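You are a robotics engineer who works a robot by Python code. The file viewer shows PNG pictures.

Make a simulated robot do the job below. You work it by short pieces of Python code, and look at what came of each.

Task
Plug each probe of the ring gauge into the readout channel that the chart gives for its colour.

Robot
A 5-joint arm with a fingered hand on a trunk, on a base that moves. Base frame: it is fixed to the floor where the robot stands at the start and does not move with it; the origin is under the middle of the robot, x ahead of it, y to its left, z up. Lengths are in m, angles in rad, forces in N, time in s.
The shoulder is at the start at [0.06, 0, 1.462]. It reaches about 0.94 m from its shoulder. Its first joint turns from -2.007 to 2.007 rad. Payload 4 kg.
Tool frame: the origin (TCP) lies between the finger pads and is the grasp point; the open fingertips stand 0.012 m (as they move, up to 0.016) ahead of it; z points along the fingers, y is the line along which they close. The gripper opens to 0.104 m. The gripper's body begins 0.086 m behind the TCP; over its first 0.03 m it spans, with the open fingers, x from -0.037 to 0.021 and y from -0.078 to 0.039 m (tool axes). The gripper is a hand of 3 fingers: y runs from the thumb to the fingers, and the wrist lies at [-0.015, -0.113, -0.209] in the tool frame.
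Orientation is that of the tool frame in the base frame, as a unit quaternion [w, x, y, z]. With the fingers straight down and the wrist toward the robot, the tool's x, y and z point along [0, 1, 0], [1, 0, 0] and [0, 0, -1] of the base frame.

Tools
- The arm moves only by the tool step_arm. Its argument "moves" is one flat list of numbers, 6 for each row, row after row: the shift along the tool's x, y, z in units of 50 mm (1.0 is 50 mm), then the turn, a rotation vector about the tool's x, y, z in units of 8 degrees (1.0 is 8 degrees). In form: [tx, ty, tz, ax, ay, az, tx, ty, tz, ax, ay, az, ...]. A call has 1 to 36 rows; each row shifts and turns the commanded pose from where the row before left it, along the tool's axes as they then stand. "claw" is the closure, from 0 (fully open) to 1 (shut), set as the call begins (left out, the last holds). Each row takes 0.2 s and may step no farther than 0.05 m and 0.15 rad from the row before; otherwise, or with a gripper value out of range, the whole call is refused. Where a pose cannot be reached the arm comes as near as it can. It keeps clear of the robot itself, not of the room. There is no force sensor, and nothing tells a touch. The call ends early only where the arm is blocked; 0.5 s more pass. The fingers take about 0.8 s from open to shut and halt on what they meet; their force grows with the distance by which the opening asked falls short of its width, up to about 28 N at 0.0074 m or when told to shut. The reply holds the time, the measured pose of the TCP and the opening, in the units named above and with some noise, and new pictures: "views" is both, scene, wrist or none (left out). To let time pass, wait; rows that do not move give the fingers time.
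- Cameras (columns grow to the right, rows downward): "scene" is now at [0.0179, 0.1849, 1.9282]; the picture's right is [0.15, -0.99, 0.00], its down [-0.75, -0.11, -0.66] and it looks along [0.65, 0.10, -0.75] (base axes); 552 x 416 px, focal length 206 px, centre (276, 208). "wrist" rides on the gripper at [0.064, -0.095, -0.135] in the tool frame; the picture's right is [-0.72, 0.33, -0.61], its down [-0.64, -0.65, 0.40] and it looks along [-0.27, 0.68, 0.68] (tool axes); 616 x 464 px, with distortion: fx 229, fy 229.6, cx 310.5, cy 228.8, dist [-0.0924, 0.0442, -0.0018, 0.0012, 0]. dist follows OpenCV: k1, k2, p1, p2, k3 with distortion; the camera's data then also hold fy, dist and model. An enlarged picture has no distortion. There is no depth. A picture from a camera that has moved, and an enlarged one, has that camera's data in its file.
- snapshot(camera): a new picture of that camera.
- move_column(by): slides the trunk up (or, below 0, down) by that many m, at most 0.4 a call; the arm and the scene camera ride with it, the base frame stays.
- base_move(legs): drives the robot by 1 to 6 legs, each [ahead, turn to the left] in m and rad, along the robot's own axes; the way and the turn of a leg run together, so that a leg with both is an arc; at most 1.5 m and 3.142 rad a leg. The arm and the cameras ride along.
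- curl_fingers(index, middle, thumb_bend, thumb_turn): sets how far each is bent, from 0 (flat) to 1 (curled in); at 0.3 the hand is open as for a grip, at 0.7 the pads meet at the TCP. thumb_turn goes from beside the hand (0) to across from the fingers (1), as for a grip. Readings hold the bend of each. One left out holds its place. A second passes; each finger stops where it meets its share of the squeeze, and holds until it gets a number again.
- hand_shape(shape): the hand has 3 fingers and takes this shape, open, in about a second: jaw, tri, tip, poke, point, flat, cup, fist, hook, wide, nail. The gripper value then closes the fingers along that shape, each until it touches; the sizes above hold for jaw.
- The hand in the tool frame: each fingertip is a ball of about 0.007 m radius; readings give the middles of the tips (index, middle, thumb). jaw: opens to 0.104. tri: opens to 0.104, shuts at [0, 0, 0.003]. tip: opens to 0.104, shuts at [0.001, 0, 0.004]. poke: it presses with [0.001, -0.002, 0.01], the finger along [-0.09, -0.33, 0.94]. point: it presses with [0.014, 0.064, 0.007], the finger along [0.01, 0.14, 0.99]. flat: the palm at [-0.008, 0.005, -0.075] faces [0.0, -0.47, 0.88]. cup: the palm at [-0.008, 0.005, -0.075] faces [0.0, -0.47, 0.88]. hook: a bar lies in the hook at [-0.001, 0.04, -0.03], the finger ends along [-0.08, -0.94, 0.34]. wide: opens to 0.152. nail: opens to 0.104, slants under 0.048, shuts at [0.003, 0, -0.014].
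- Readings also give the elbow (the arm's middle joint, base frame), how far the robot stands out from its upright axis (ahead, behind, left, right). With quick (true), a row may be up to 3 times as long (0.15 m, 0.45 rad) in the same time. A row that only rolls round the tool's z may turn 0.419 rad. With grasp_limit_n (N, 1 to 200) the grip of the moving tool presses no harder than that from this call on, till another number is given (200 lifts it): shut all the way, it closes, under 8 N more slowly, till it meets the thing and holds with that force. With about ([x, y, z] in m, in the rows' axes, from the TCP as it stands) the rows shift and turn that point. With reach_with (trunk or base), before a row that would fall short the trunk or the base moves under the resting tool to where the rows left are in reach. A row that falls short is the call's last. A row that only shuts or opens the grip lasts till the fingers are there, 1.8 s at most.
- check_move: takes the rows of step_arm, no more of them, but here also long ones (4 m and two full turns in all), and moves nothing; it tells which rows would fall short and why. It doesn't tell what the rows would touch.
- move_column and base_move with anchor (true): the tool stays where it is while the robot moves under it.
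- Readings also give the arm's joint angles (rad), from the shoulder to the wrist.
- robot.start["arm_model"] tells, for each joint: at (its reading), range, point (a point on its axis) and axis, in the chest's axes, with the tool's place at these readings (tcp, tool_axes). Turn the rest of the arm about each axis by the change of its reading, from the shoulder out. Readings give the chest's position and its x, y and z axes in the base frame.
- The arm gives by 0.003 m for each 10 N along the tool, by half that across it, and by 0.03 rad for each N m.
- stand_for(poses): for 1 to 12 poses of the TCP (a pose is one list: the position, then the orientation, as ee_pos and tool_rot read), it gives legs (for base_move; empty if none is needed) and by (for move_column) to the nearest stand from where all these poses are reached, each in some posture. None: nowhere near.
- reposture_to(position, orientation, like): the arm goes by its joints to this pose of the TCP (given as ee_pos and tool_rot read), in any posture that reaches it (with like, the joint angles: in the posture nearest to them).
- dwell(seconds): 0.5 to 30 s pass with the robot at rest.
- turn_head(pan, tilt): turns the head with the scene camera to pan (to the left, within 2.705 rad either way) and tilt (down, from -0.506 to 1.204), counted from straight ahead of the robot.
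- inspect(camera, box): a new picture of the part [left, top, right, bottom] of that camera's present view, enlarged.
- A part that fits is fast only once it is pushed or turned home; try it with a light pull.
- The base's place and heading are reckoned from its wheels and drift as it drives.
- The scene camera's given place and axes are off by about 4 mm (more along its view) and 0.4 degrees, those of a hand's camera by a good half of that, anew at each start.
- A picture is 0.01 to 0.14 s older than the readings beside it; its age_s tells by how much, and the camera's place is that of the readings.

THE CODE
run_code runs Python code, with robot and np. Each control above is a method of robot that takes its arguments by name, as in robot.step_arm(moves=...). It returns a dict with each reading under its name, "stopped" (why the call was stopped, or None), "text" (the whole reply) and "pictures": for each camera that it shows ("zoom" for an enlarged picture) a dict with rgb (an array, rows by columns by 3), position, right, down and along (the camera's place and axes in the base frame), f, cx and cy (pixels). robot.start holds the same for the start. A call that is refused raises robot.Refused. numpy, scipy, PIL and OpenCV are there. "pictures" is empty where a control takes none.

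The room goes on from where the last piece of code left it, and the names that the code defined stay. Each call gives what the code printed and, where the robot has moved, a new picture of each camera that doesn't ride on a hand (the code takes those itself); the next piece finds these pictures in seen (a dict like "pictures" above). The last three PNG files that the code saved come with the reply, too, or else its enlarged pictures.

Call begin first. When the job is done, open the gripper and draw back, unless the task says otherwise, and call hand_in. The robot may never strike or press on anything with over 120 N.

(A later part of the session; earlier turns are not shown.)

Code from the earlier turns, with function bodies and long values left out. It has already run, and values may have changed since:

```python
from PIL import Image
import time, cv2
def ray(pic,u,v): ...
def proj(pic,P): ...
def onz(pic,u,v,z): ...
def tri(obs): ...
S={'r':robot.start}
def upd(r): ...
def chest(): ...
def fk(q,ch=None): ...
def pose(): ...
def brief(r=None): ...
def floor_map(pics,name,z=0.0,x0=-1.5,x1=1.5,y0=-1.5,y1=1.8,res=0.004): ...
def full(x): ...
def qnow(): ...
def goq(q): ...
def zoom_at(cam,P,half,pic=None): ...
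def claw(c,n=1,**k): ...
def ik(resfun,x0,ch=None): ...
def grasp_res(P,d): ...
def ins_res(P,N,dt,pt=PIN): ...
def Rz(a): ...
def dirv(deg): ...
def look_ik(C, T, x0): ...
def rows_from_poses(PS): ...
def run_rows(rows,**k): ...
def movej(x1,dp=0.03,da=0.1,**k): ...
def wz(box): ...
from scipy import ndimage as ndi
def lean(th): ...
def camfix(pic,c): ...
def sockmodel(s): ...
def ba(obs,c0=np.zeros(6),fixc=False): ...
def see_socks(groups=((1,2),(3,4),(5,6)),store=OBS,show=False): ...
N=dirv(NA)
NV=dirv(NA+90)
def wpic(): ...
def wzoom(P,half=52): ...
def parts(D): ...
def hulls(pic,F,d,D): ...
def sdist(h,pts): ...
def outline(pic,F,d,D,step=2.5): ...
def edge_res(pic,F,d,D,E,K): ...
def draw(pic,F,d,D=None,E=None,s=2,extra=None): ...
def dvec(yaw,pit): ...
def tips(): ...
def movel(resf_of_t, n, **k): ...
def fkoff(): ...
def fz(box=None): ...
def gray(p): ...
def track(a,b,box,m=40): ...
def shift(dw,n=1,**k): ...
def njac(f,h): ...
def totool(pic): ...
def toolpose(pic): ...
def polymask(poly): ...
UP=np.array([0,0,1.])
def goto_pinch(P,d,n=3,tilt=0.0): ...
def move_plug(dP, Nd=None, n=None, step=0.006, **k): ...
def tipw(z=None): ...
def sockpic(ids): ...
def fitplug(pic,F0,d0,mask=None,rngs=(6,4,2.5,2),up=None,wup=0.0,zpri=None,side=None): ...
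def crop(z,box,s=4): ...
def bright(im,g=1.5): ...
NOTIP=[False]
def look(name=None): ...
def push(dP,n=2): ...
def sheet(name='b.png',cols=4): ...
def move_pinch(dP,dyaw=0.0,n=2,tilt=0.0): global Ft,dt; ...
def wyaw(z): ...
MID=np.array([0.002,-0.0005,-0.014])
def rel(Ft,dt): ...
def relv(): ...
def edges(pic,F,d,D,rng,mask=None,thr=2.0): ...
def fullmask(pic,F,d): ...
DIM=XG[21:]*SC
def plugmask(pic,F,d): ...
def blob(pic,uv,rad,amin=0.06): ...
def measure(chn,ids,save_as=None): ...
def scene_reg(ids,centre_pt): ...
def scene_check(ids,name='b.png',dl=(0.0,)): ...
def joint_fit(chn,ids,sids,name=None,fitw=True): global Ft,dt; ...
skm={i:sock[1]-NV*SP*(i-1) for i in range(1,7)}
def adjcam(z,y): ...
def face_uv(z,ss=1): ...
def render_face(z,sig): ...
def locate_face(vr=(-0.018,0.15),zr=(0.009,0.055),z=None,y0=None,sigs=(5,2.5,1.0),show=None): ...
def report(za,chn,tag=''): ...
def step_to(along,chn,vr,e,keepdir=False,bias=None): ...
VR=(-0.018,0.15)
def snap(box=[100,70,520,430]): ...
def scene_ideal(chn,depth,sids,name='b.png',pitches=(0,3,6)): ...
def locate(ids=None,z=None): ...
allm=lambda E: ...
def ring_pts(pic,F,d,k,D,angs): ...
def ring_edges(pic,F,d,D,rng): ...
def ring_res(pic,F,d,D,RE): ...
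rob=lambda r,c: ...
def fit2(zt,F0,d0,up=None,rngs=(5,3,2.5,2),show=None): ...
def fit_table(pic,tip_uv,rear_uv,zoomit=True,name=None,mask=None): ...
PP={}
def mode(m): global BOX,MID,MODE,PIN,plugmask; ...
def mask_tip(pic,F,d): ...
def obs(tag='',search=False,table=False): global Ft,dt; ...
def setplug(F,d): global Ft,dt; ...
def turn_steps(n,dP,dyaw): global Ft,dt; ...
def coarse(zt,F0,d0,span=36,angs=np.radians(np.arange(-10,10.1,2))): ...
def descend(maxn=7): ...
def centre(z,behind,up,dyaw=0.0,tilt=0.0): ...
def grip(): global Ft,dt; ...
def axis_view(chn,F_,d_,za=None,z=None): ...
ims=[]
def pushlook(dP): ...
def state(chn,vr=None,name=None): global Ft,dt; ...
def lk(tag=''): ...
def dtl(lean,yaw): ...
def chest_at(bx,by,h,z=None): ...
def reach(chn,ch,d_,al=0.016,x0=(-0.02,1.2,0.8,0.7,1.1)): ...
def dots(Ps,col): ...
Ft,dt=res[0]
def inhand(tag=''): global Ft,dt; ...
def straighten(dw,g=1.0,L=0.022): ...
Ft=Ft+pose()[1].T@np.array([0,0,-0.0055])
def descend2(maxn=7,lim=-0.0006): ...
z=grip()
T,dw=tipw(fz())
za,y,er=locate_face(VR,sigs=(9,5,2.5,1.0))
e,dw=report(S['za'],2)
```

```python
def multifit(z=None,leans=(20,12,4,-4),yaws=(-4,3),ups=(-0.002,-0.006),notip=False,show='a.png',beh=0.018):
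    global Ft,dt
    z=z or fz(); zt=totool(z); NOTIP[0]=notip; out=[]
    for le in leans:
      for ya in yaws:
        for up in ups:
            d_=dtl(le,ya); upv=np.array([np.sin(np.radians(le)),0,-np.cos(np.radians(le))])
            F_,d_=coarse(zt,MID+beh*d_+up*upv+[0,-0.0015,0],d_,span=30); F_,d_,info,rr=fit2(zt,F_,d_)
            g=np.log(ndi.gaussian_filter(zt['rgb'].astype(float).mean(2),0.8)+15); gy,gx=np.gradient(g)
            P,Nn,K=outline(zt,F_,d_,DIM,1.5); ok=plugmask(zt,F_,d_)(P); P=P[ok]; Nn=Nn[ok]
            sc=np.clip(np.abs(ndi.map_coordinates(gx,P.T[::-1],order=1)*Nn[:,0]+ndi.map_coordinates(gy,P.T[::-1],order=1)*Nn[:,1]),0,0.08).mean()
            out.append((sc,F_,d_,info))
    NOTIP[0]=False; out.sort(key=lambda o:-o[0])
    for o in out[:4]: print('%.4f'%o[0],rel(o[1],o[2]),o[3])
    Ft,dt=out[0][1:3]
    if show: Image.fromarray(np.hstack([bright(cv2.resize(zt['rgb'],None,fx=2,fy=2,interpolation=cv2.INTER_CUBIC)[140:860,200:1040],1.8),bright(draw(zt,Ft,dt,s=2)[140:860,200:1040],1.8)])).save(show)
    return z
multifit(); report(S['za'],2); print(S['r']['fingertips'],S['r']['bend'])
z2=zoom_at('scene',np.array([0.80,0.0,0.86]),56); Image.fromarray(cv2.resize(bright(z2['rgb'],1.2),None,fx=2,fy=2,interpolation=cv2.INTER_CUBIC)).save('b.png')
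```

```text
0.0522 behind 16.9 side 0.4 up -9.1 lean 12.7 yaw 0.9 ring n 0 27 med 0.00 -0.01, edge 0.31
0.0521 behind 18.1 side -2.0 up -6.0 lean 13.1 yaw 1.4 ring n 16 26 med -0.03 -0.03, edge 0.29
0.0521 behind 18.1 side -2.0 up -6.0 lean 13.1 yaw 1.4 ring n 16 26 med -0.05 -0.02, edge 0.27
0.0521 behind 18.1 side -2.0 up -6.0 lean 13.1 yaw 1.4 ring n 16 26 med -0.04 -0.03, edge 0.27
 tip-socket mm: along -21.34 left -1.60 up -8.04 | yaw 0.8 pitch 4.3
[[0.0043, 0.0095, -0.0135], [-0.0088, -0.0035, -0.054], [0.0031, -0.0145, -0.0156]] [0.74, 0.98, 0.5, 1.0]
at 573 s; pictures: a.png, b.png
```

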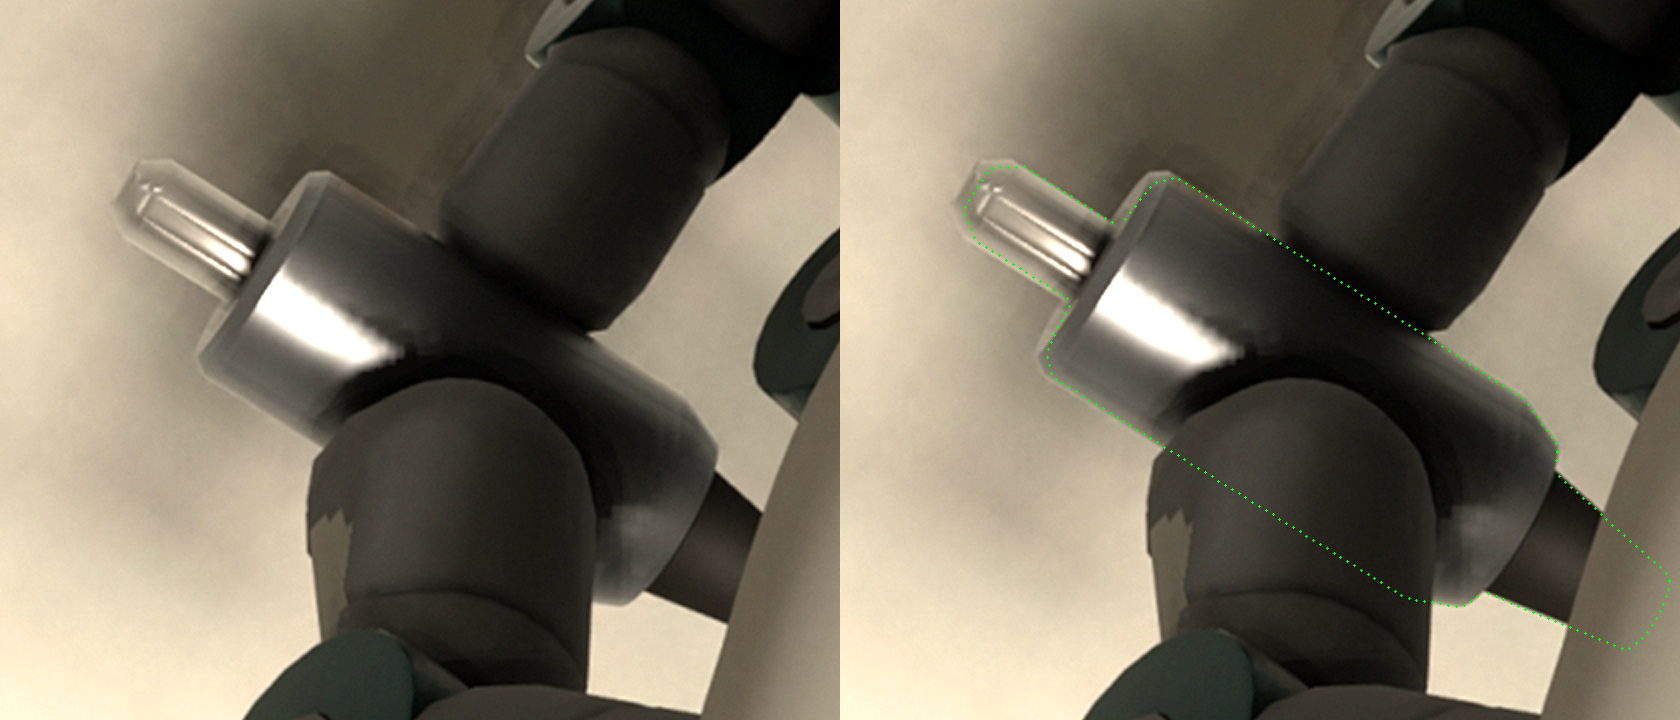

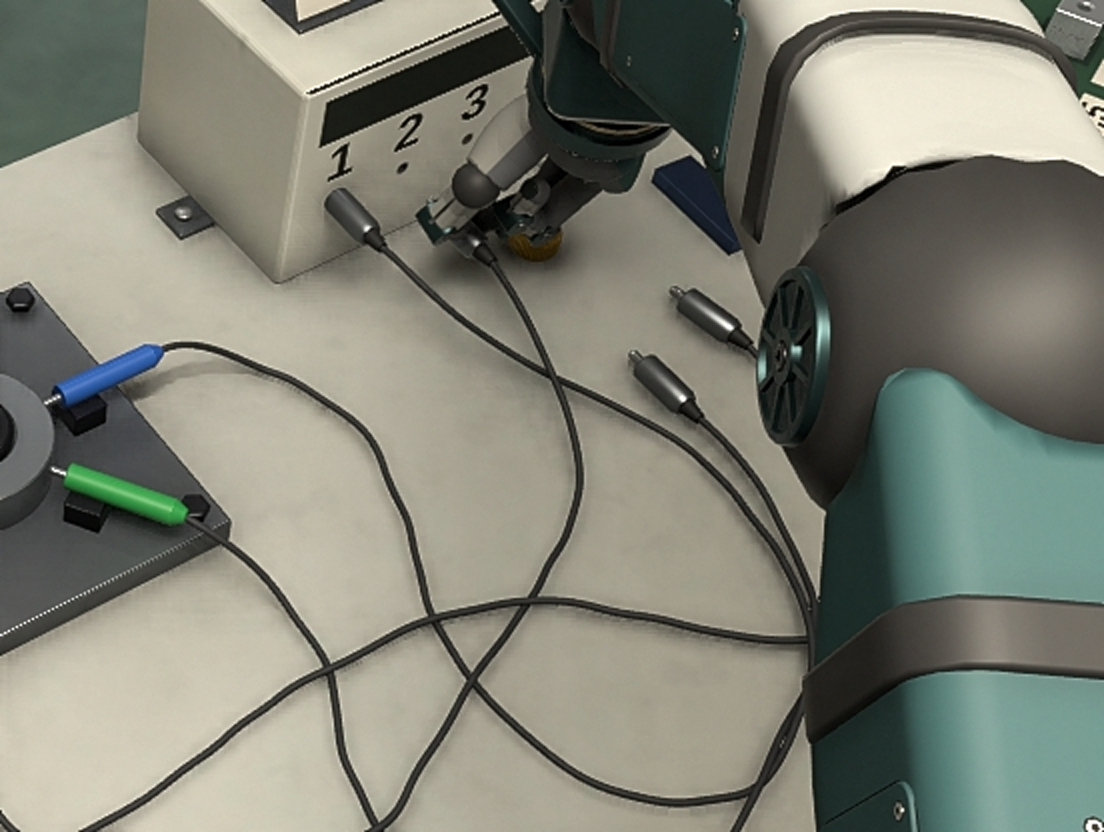

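```python
ims.clear()
Ft,dt=None,None
d_=dtl(13.1,1.4); upv=np.array([np.sin(np.radians(13.1)),0,-np.cos(np.radians(13.1))]); Ft=MID+0.0181*d_-0.006*upv+[0,-0.002,0]; dt=d_
move_plug(-0.02*N+0.005*UP,None,n=3)
d=dirv(33)
goto_pinch(np.array([0.790,0.042,0.882]),d,n=10,tilt=1.5)
goto_pinch(np.array([0.790,0.042,0.858]),d,n=4,tilt=1.5); upd(robot.dwell(seconds=0.5))
z=obs('low',search=True); wyaw(z)
move_pinch([0,0,-0.005],0,n=3,tilt=1.5); upd(robot.dwell(seconds=0.5))
Ft=Ft+pose()[1].T@np.array([0,0,-0.005]); z=obs('down',search=True); wyaw(z)
claw(0.76,5,grasp_limit_n=200); upd(robot.dwell(seconds=0.5)); z=obs('open',table=True); wyaw(z)
sheet('b.png',3)
```

```text
low 578.4 0.0067 [0.7938, 0.0446, 0.8427] behind 18.0 side -2.2 up -5.5 lean 13.4 yaw 0.5 | ring n 17 40 med -0.18 0.10, edge 0.25
   plug front [0.8058 0.0543 0.8544] yaw 32.8 hand yaw 32.9
down 579.8 0.007 [0.7935, 0.0431, 0.8382] behind 18.3 side -2.2 up -5.1 lean 17.0 yaw 0.3 | ring n 16 40 med -0.15 0.09, edge 0.26
   plug front [0.8048 0.0542 0.8508] yaw 32.7 hand yaw 32.9
open 582.1 0.025 [0.7936, 0.0432, 0.8378] behind 18.7 side -1.3 up -5.5 lean 23.3 yaw -1.5 | ring n 16 39 med 0.10 0.10, edge 0.19
   plug front [0.8049 0.0539 0.8479] yaw 34.4 hand yaw 32.9
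at 582 s; pictures: scene, b.png
```

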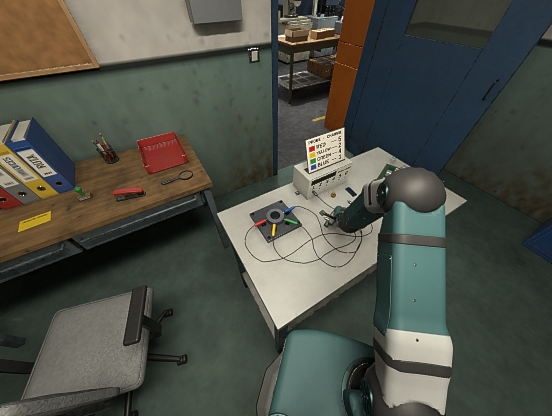

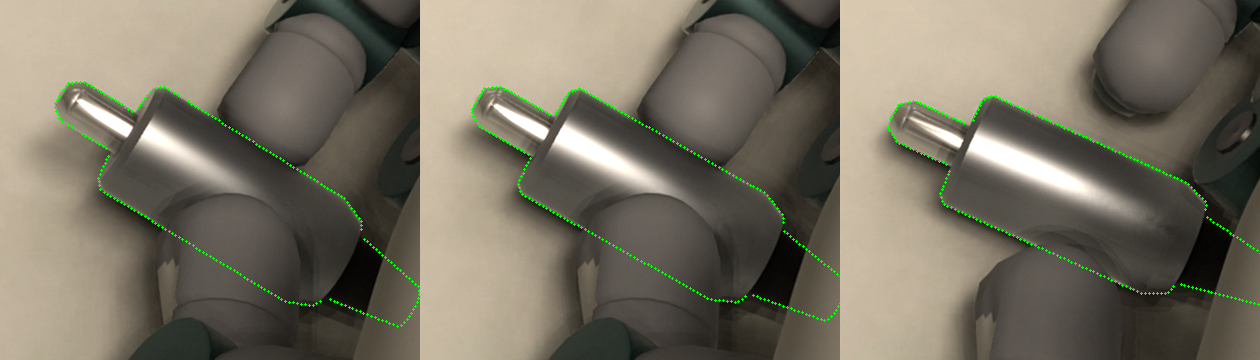

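```python
ims.clear()
centre(z,0.0185,-0.003,0,tilt=1.5)
z=descend2()
def closeit():
    global Ft,dt
    claw(1.0,5,grasp_limit_n=5); upd(robot.dwell(seconds=0.8))
    b0=relv()[0]; dt=dt*[1,0.6,1]; dt/=np.linalg.norm(dt); Ft=MID+b0*dt+np.array([-0.001,-0.0015,0.002]); z=obs('closed',search=True); print(S['r']['fingertips'])
closeit()
shift([0,0,-0.001]); upd(robot.dwell(seconds=0.5)); obs('press',search=True); print(S['r']['fingertips'])
claw(1.0,2,grasp_limit_n=14); upd(robot.dwell(seconds=0.6)); obs('14N',search=True); print(S['r']['fingertips'])
shift([0,0,-0.001]); upd(robot.dwell(seconds=0.5)); obs('press',search=True); print(S['r']['fingertips'])
sheet('b.png',4)
```

```text
start 583.3 0.025 [0.7944, 0.044, 0.8367] behind 18.0 side 0.1 up -2.8 lean 23.3 yaw -1.5 | ring n 16 31 med 0.05 0.09, edge 0.21
down 584.3 0.025 [0.7946, 0.044, 0.8366] behind 17.9 side 0.1 up -2.7 lean 23.7 yaw -1.5 | ring n 16 31 med 0.16 0.10, edge 0.16
    [ 0. -0.] [-0.  0.]
down 585.4 0.025 [0.7936, 0.0453, 0.8356] behind 17.9 side 0.2 up -1.8 lean 23.4 yaw -1.5 | ring n 16 29 med 0.20 0.09, edge 0.17
    [ 0.2 -0.4] [ 0.3 -1. ]
down 586.5 0.0255 [0.7938, 0.0453, 0.8351] behind 18.2 side -0.3 up -1.3 lean 23.5 yaw -2.2 | ring n 15 29 med 0.10 0.18, edge 0.23
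    [ 0.7 -1.1] [ 1.7 -2.5]
closed 589.3 0.0083 [0.7939, 0.0458, 0.8337] behind 18.3 side -2.3 up -1.3 lean 23.4 yaw -3.7 | ring n 15 38 med 0.00 0.19, edge 0.17
[[0.003, 0.0093, -0.0131], [-0.0091, -0.0024, -0.053], [0.003, -0.0149, -0.0145]]
press 590.1 0.0084 [0.7938, 0.0459, 0.8334] behind 18.3 side -2.2 up -1.1 lean 23.3 yaw -3.7 | ring n 16 37 med 0.00 0.19, edge 0.14
[[0.003, 0.0093, -0.0131], [-0.0097, -0.0032, -0.0541], [0.0034, -0.0141, -0.0154]]
14N 591.4 0.007 [0.793, 0.0442, 0.8331] behind 18.3 side -2.0 up -0.6 lean 23.2 yaw -0.8 | ring n 15 40 med -0.04 0.13, edge 0.19
[[0.0027, 0.0091, -0.0137], [-0.0087, -0.003, -0.0578], [0.0028, -0.0125, -0.0151]]
press 592.3 0.007 [0.7929, 0.0443, 0.8329] behind 18.2 side -1.9 up -0.6 lean 23.2 yaw -0.7 | ring n 15 40 med -0.08 0.20, edge 0.21
[[0.0027, 0.0091, -0.0137], [-0.0087, -0.003, -0.0578], [0.0028, -0.0125, -0.0151]]
at 592 s; pictures: scene, b.png
```

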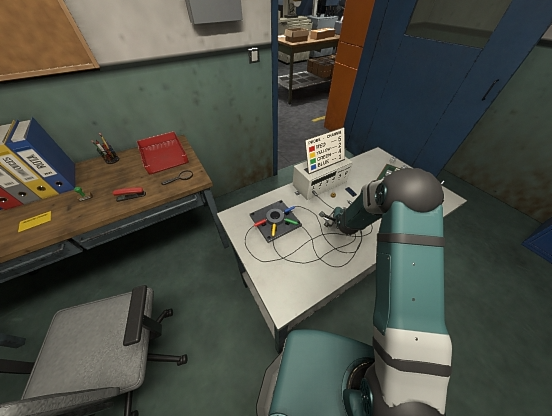

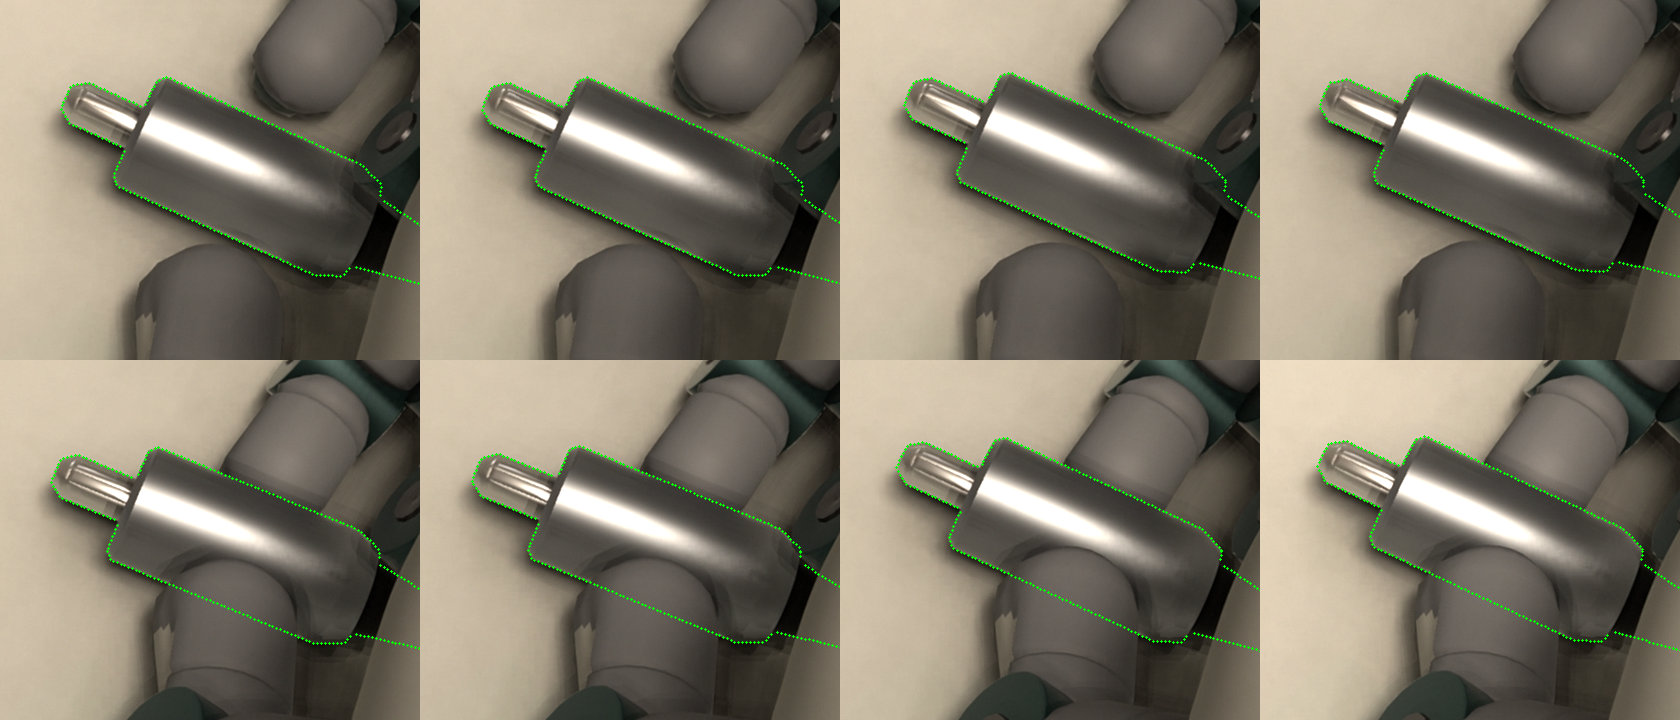

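```python
ims.clear()
shift([0,0,0.008],2); upd(robot.dwell(seconds=0.5)); obs('up',search=True); print(S['r']['fingertips'])
shift([0,0,0.032],4); upd(robot.dwell(seconds=0.5)); obs('up2',search=True); print(S['r']['fingertips'])
T,dw=tipw(fz()); dP=skm[2]-0.042*N+0.004*UP-T
move_plug(dP*0.5,(dw+N)/np.linalg.norm(dw+N),n=6); upd(robot.dwell(seconds=0.5)); obs('half',search=True); print(S['r']['fingertips'])
if relv()[2]>-0.0028:
    T,dw=tipw(fz()); dP=skm[2]-0.042*N+0.004*UP-T
    move_plug(dP,N,n=6); upd(robot.dwell(seconds=0.5)); obs('front',search=True); print(S['r']['fingertips'])
    za,y,er=locate_face(VR,sigs=(9,5,2.5,1.0)); print((y*1e3).round(1),er); e,dw=report(za,2)
sheet('b.png',4)
```

```text
up 593.7 0.0063 [0.7932, 0.0458, 0.8394] behind 18.4 side -1.9 up -1.4 lean 23.3 yaw -2.2 | ring n 16 40 med 0.00 0.10, edge 0.18
[[0.0024, 0.0095, -0.013], [-0.0091, -0.0022, -0.0594], [0.0028, -0.0146, -0.0156]]
up2 595.4 0.0063 [0.7942, 0.0463, 0.8715] behind 18.4 side -1.8 up -1.7 lean 22.8 yaw -1.7 | ring n 24 34 med 0.10 -0.00, edge 0.24
[[0.0024, 0.0095, -0.013], [-0.0091, -0.0022, -0.0594], [0.0028, -0.0146, -0.0156]]
half 597.6 0.0063 [0.8361, 0.0194, 0.8756] behind 18.5 side -1.9 up -1.3 lean 21.9 yaw -2.7 | ring n 16 25 med -0.17 0.08, edge 0.32
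[[0.0024, 0.0095, -0.013], [-0.0091, -0.0022, -0.0594], [0.0032, -0.0128, -0.0149]]
front 599.9 0.0063 [0.8843, -0.0063, 0.8818] behind 18.2 side -1.6 up -1.8 lean 22.1 yaw -3.2 | ring n 20 25 med -0.13 0.10, edge 0.30
[[0.0024, 0.0095, -0.013], [-0.0091, -0.0022, -0.0594], [0.0032, -0.0128, -0.0149]]
[-2.2 -2.6  0.8  1.9 -2.2 -4.8] 0.8579055808034003
 tip-socket mm: along -43.32 left -1.90 up 5.18 | yaw 0.4 pitch 0.2
at 600 s; pictures: scene, b.png
```

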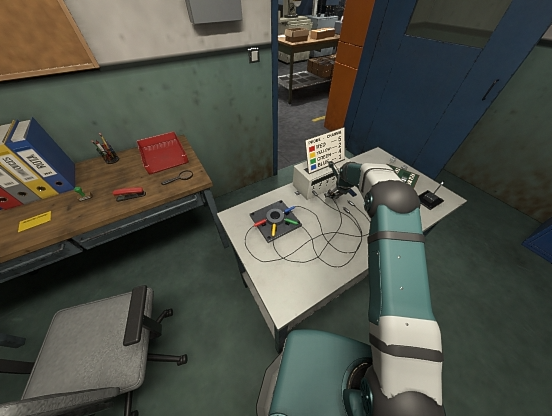

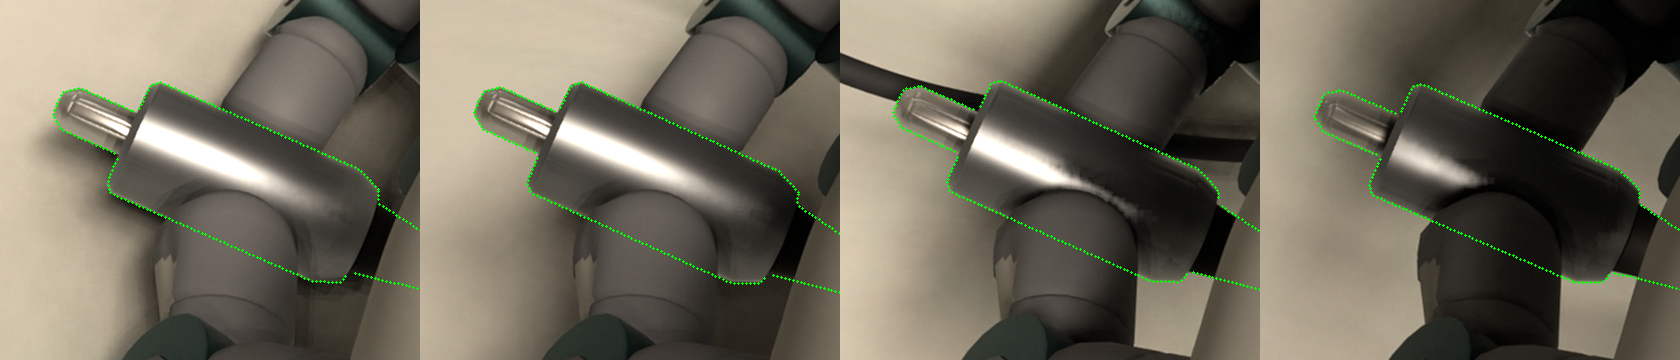

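```python
ims.clear()
zref=fz()
e,dw=step_to(-0.016,2,VR,e); obs('16',search=True); e,dw=report(S['za'],2)
zref=fz()
e,dw=step_to(-0.003,2,VR,e); obs('3',search=True); e,dw=report(S['za'],2)
sheet('b.png',2)
Image.fromarray(axis_view(2,Ft,dt)).save('a.png')
```

```text
adj [-1.3 -2.4 -0.1  0.3 -4.4 -4.4] res 1.01 plug in hand (array([-0.3,  0.1]), 0.96) [0.9118, -0.0007, 0.8766]
 tip-socket mm: along -16.38 left -0.27 up -0.08 | yaw -0.3 pitch 0.2
16 602.3 0.0063 [0.9118, -0.0007, 0.8766] behind 18.2 side -1.7 up -1.8 lean 22.1 yaw -3.3 | ring n 18 25 med -0.12 -0.01, edge 0.26
 tip-socket mm: along -16.37 left -0.20 up 0.03 | yaw -0.2 pitch 0.2
   adj [-2.2 -3.6  0.9  1.6 -0.6 -1.6] res 1.16 plug in hand (array([-0.1, -0. ]), 0.96) [0.9242, 0.0018, 0.8777]
 tip-socket mm: along -3.91 left 0.41 up 0.22 | yaw -0.1 pitch 0.2
3 604.0 0.0063 [0.9242, 0.0018, 0.8777] behind 18.2 side -1.7 up -1.7 lean 22.0 yaw -3.4 | ring n 15 25 med -0.08 -0.00, edge 0.24
 tip-socket mm: along -3.89 left 0.42 up 0.34 | yaw -0.0 pitch 0.3
at 604 s; pictures: scene, b.png, a.png
```

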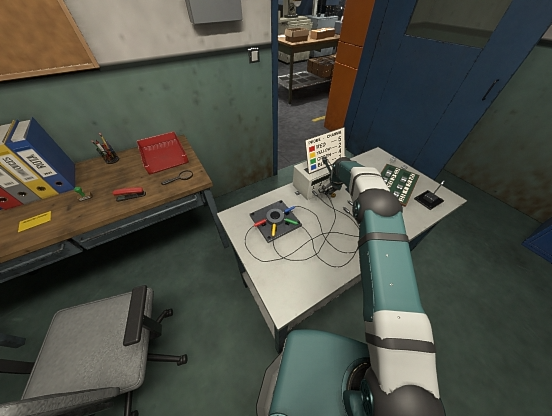

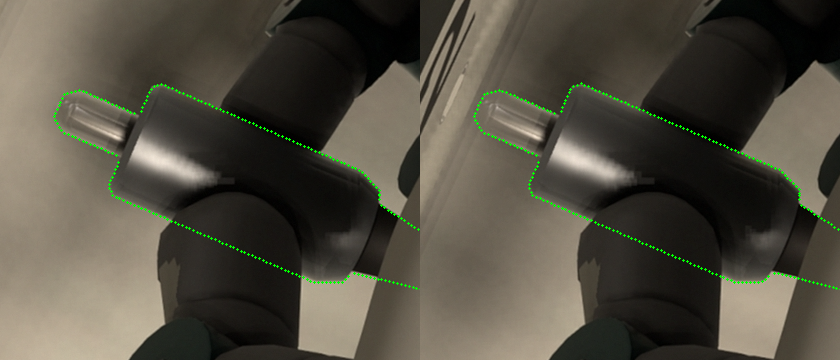

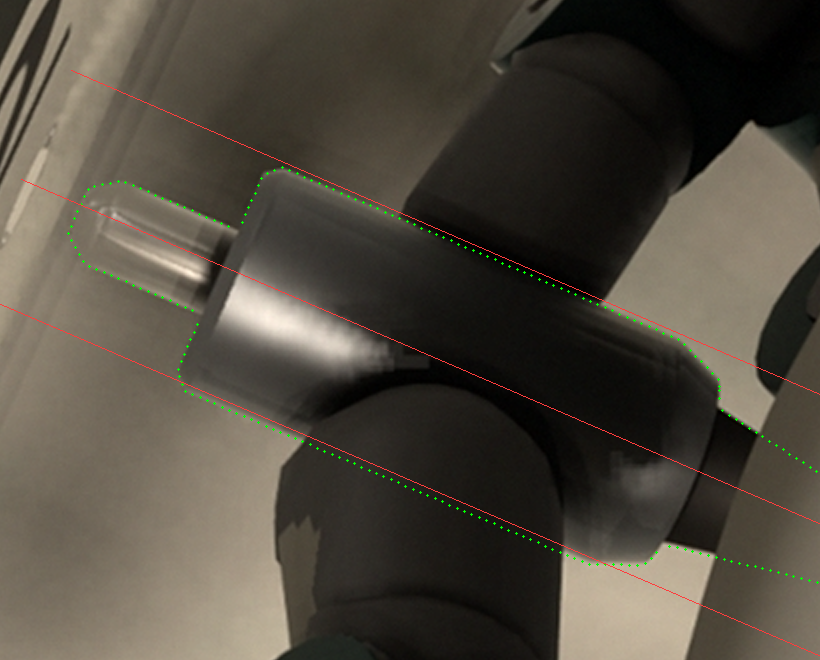

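```python
ims.clear(); zref=fz()
push(0.0045*N-0.0002*NV); dw=inhand('0.6')
push(0.002*N); dw=inhand('2.6')
push(0.0015*N); dw=inhand('4.1')
sheet('b.png',3)
state(2,name='a.png'); print(S['r']['fingertips'])
```

```text
[0.9279, 0.002, 0.8775] 0.0067
0.6 behind 18.0 side -1.9 up -2.0 lean 21.8 yaw -3.1 ring n 16 25 med -0.09 0.10, edge 0.60 | yaw -0.2 pitch 0.3 front.N -6.8 0.0067
[0.9296, 0.0014, 0.8776] 0.0062
2.6 behind 17.8 side -2.0 up -1.4 lean 22.4 yaw -3.8 ring n 18 25 med -0.00 0.02, edge 0.39 | yaw 0.8 pitch 0.1 front.N -5.2 0.0062
[0.9321, 0.0017, 0.8772] 0.0062
4.1 behind 17.6 side -2.0 up -1.3 lean 22.6 yaw -3.9 ring n 19 26 med 0.00 0.00, edge 0.35 | yaw 0.9 pitch 0.0 front.N -3.6 0.0062
   behind 17.6 side -2.0 up -1.3 lean 22.6 yaw -3.9 ring n 18 26 med -0.09 0.04, edge 0.37 face res 1.76
 tip-socket mm: along 5.64 left 4.38 up -4.10 | yaw 1.6 pitch -0.1
   grip point: left 3.63 up -4.06 gap 3.51
[[0.0021, 0.0085, -0.0133], [-0.0091, -0.0022, -0.0594], [0.0021, -0.0148, -0.0151]]
at 608 s; pictures: scene, b.png, a.png
```

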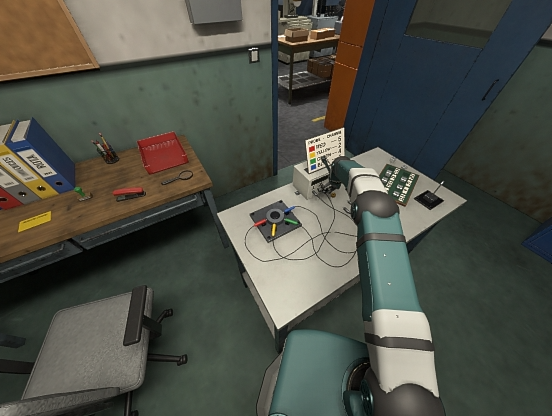

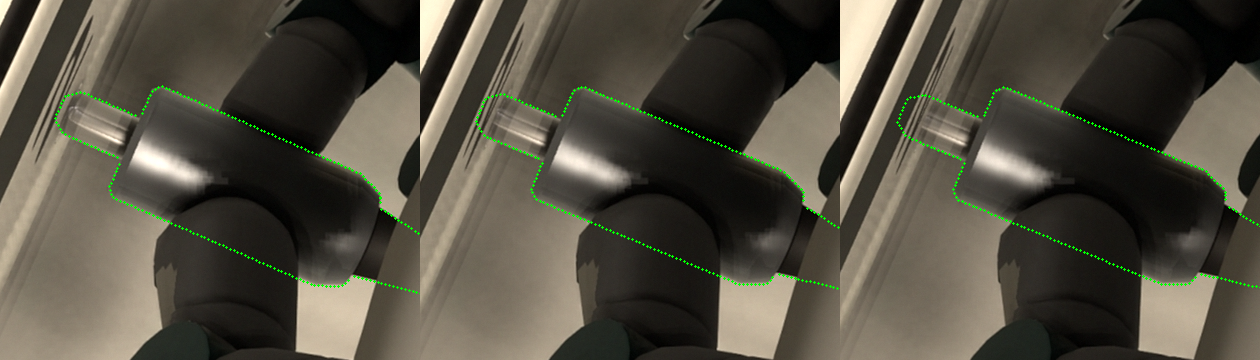

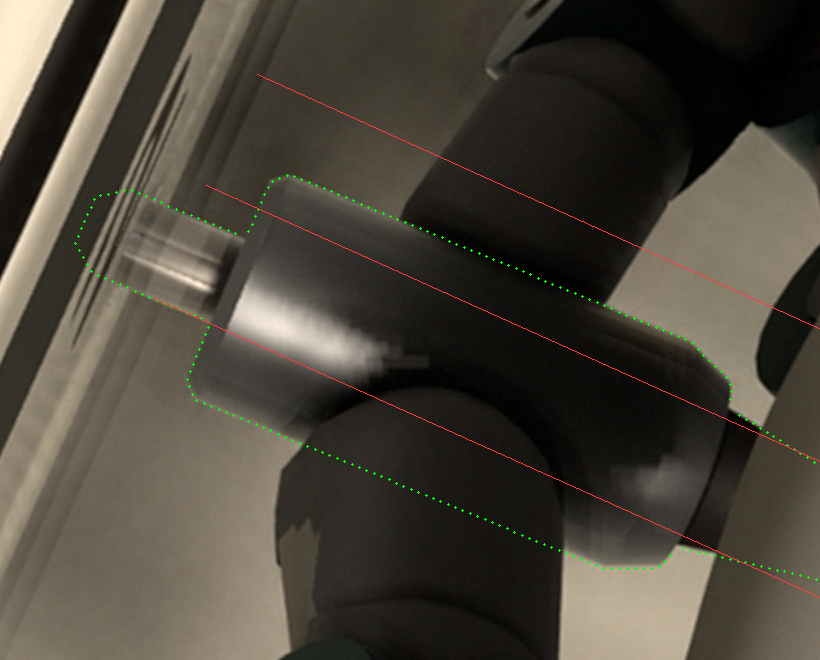

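```python
ims.clear()
for k in range(3):
    push(0.0018*N+straighten(dw,0.6)); dw=inhand(str(k))
    if relv()[0]<0.0162 or relv()[2]<-0.0028: break
lk()
ims[-1]=cv2.resize(ims[-1],(420,360))
sheet('b.png',4); print(S['r']['fingertips'])
```

```text
[0.9304, 0.0022, 0.8785] 0.0062
0 behind 17.3 side -1.9 up -1.3 lean 22.8 yaw -3.9 ring n 24 25 med 0.01 0.10, edge 0.34 | yaw 1.0 pitch -0.1 front.N -3.0 0.0062
[0.9328, 0.0022, 0.8774] 0.0062
1 behind 16.9 side -1.8 up -1.4 lean 22.9 yaw -3.6 ring n 22 25 med 0.06 0.09, edge 0.27 | yaw 0.5 pitch -0.4 front.N -2.9 0.0062
[0.933, 0.0026, 0.8772] 0.0065
2 behind 16.5 side -1.7 up -1.3 lean 22.7 yaw -3.3 ring n 21 25 med -0.08 -0.00, edge 0.32 | yaw 0.1 pitch -0.2 front.N -1.2 0.0065
 [0.933, 0.0026, 0.8772] 0.0065 [0.0037, 0.0092, -0.0131] [0.0026, -0.0128, -0.0145]
[[0.0037, 0.0092, -0.0131], [-0.0091, -0.0022, -0.0594], [0.0026, -0.0128, -0.0145]]
at 611 s; pictures: scene, b.png
```

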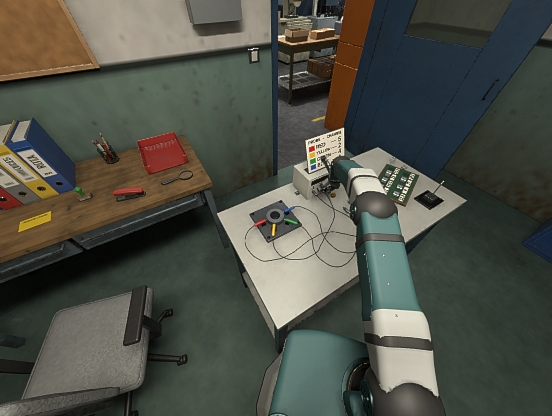

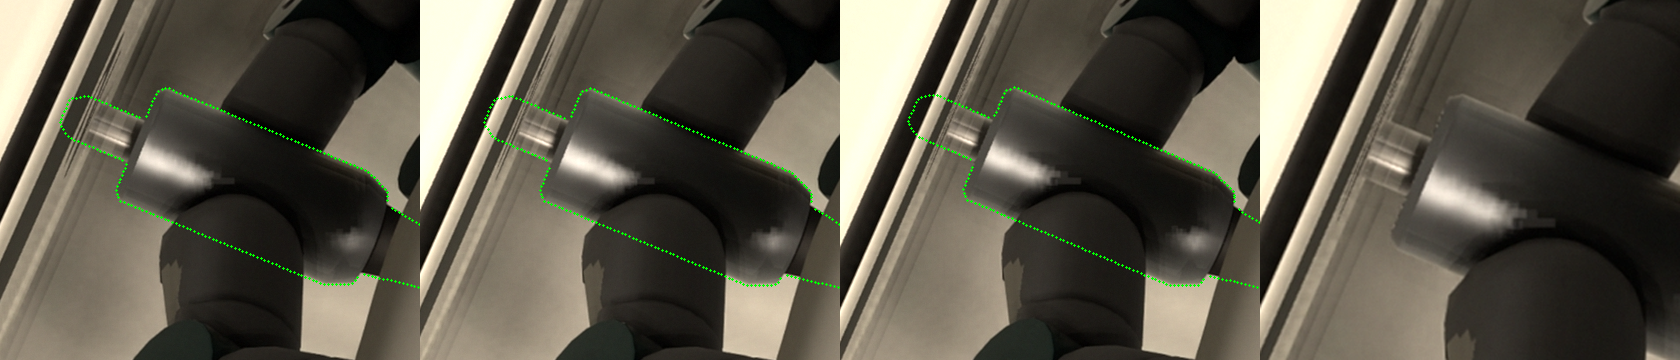

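```python
ims.clear()
claw(1.0,2,grasp_limit_n=22); upd(robot.dwell(seconds=0.5)); dw=inhand('22N')
for k in range(3):
    push(0.0018*N+straighten(dw,0.4)); dw=inhand(str(k))
    if relv()[0]<0.0135 or relv()[2]<-0.0032: break
sheet('b.png',4); print(S['r']['fingertips'])
ims.clear(); lk(); sheet('a.png',1)
```

```text
22N behind 16.3 side -1.2 up -1.0 lean 23.7 yaw -4.7 ring n 24 25 med -0.08 0.08, edge 0.28 | yaw 2.0 pitch -0.4 front.N -1.5 0.0062
[0.9365, 0.0027, 0.8764] 0.0061
0 behind 16.4 side -1.3 up -0.9 lean 22.9 yaw -3.9 ring n 31 25 med -0.09 0.09, edge 0.35 | yaw 0.8 pitch -0.2 front.N -0.6 0.0061
[0.9386, 0.0046, 0.8766] 0.0061
1 behind 16.9 side -2.3 up 0.1 lean 32.2 yaw 6.5 ring n 0 3 med 0.00 -0.28, edge 0.16 | yaw -3.6 pitch -13.2 front.N 2.9 0.0061
[0.9401, 0.0027, 0.8757] 0.0061
2 behind 14.9 side -2.1 up -0.1 lean 31.4 yaw 4.6 ring n 0 7 med 0.00 -0.05, edge 0.32 | yaw -2.5 pitch -12.0 front.N 2.4 0.0061
[[0.0029, 0.0086, -0.0135], [-0.0091, -0.0022, -0.0594], [0.0027, -0.0133, -0.0153]]
 [0.9401, 0.0027, 0.8757] 0.0061 [0.0029, 0.0086, -0.0135] [0.0027, -0.0133, -0.0153]
at 616 s; pictures: scene, b.png, a.png
```

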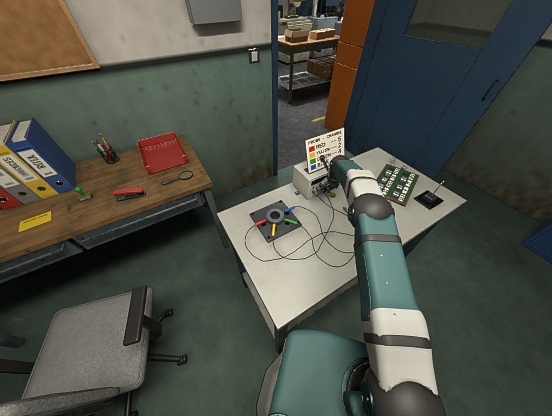

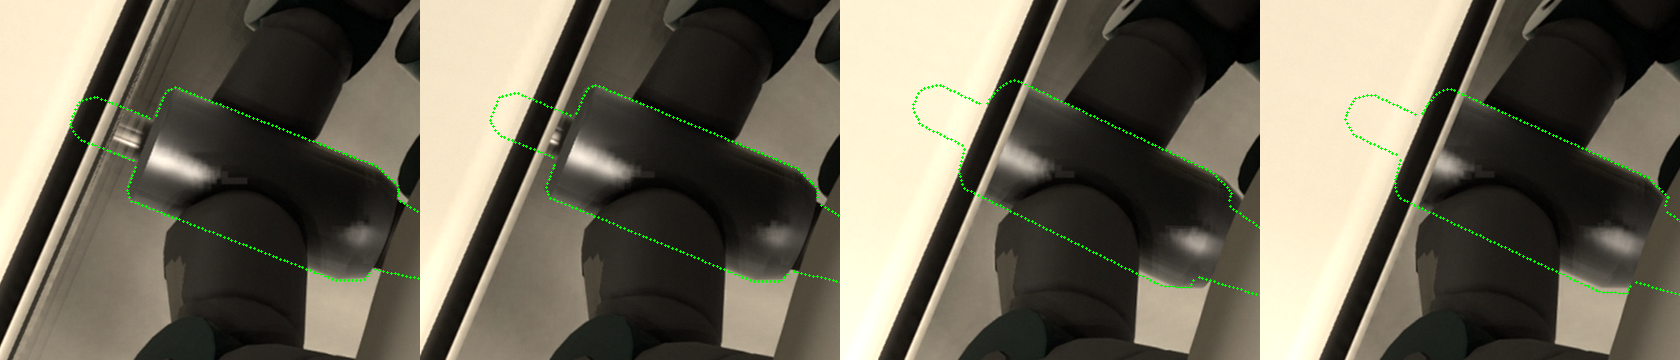

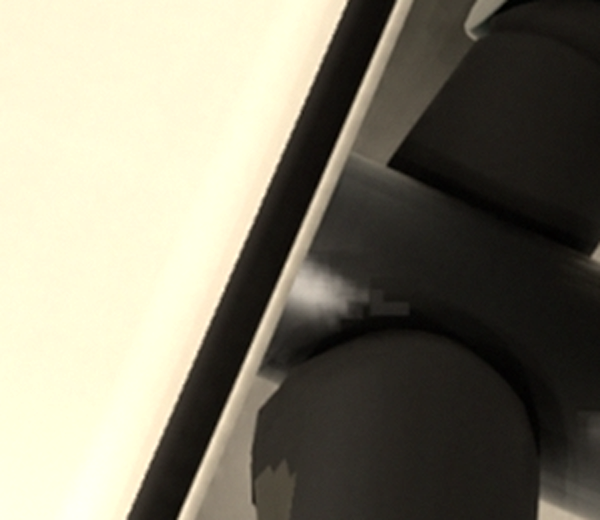

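```python
ims.clear()
dt=dtl(22.9,-3.9); Ft=MID+0.016*dt+[0,-0.0013,0.001]
push(0.002*UP+0.0005*NV); lk('level')
push(-0.004*N); lk('unload')
claw(1.0,3,grasp_limit_n=3); upd(robot.dwell(seconds=0.7)); lk('weak')
push(-0.003*N); lk('pull')
push(-0.003*N); lk('pull2')
claw(0.76,5,grasp_limit_n=200); upd(robot.dwell(seconds=0.5)); lk('open')
sheet('b.png',3)
```

```text
[0.9401, 0.0027, 0.8757] 0.0061
level [0.9401, 0.0027, 0.8757] 0.0061 [0.0029, 0.0086, -0.0135] [0.0027, -0.0133, -0.0153]
[0.9376, 0.0034, 0.8777] 0.0055
unload [0.9376, 0.0034, 0.8777] 0.0055 [0.0029, 0.0086, -0.0135] [0.0031, -0.0133, -0.0144]
weak [0.9374, 0.003, 0.8778] 0.0065 [0.0028, 0.0105, -0.0129] [0.0035, -0.0141, -0.0154]
[0.9374, 0.0038, 0.8777] 0.0065
pull [0.9374, 0.0038, 0.8777] 0.0065 [0.0028, 0.0105, -0.0129] [0.0041, -0.0141, -0.0148]
[0.9348, 0.0018, 0.8785] 0.0065
pull2 [0.9348, 0.0018, 0.8785] 0.0065 [0.0028, 0.0105, -0.0129] [0.0048, -0.0141, -0.0144]
open [0.9343, 0.0022, 0.8774] 0.0255 [0.0022, 0.02, -0.0137] [0.0025, -0.0196, -0.0151]
at 624 s; pictures: scene, b.png
```

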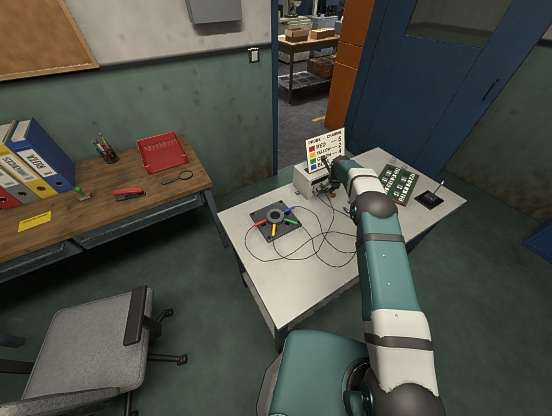

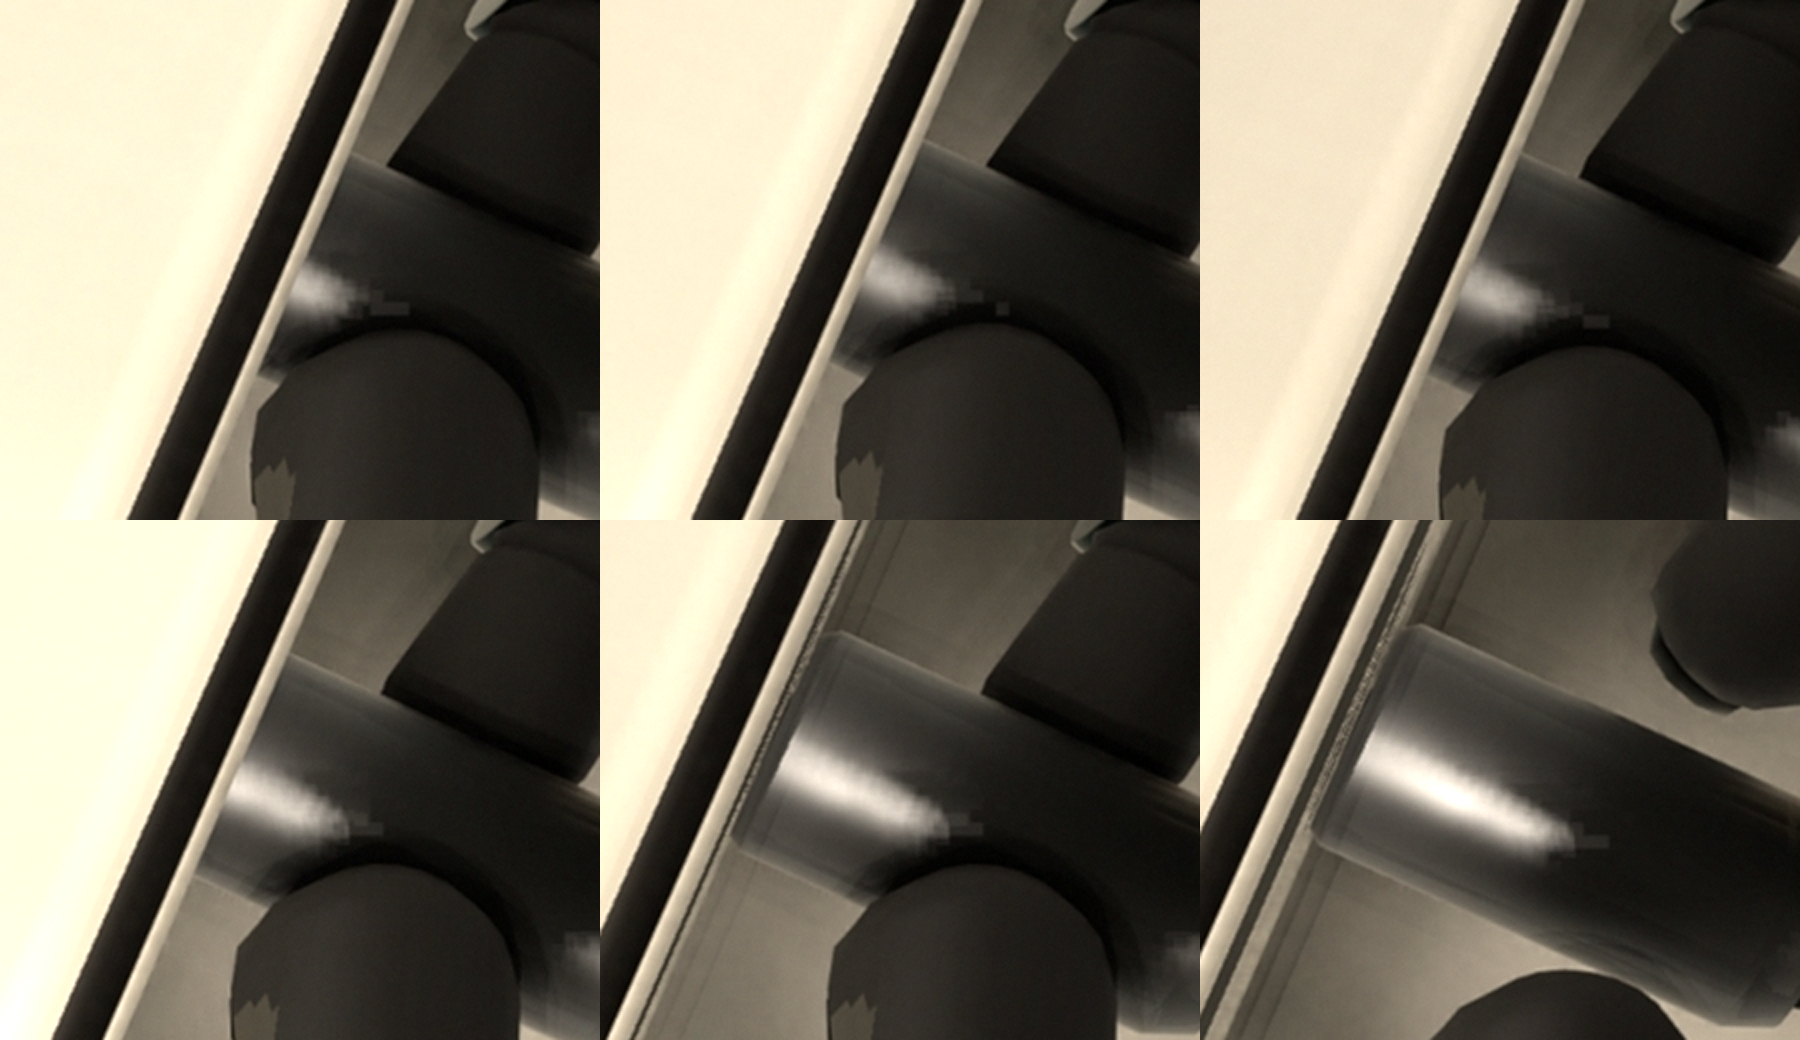

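```python
ims.clear()
move_plug(-0.010*N+0.022*UP-0.003*NV,None)
move_plug(-0.04*N+0.02*UP,None); upd(robot.dwell(seconds=0.5))
z=wzoom(0.5*(skm[1]+skm[2])-0.015*N,60); Image.fromarray(cv2.resize(bright(z['rgb'],1.3),None,fx=1.5,fy=1.5)).save('a.png')
for k in 'GR':
    F,d=PP[k]; print(k,F)
    for dy in (0,6,12,18,24):
        d_=Rz(np.radians(dy))@d; x,e_=ik(grasp_res(F-0.018*d,d_),np.array([0.0,1.0,1.5,-0.2,0.7])); p,R=fk(full(x)); dd=R.T@d_; print('  ',dy,x.round(2),round(e_,4),'lean %.1f'%np.degrees(np.arctan2(dd[2],dd[0])))
z2=zoom_at('scene',np.array([0.80,-0.03,0.86]),70); Image.fromarray(cv2.resize(bright(z2['rgb'],1.2),None,fx=2,fy=2,interpolation=cv2.INTER_CUBIC)).save('b.png')
```

```text
G [ 0.8175 -0.0655  0.8469]
   0 [-0.05  1.02  1.79 -0.74  1.16] 0.0 lean 53.9
   6 [-0.05  0.96  1.75 -0.48  0.96] 0.0 lean 40.9
   12 [-0.05  0.93  1.7  -0.31  0.8 ] 0.0 lean 31.9
   18 [-0.06  0.93  1.65 -0.2   0.66] 0.0 lean 24.8
   24 [-0.06  0.93  1.61 -0.11  0.52] 0.0 lean 18.9
R [ 0.8448 -0.1104  0.847 ]
   0 [-0.02  1.03  1.49 -0.24  0.85] 0.0 lean 34.7
   6 [-0.03  1.03  1.44 -0.1   0.7 ] 0.0 lean 27.1
   12 [-0.03  1.03  1.39 -0.01  0.56] 0.0 lean 20.8
   18 [-0.03  1.04  1.34  0.07  0.43] 0.0 lean 15.4
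   24 [-0.03  1.05  1.31  0.12  0.3 ] 0.0 lean 10.5
at 628 s; pictures: scene, a.png, b.png
```

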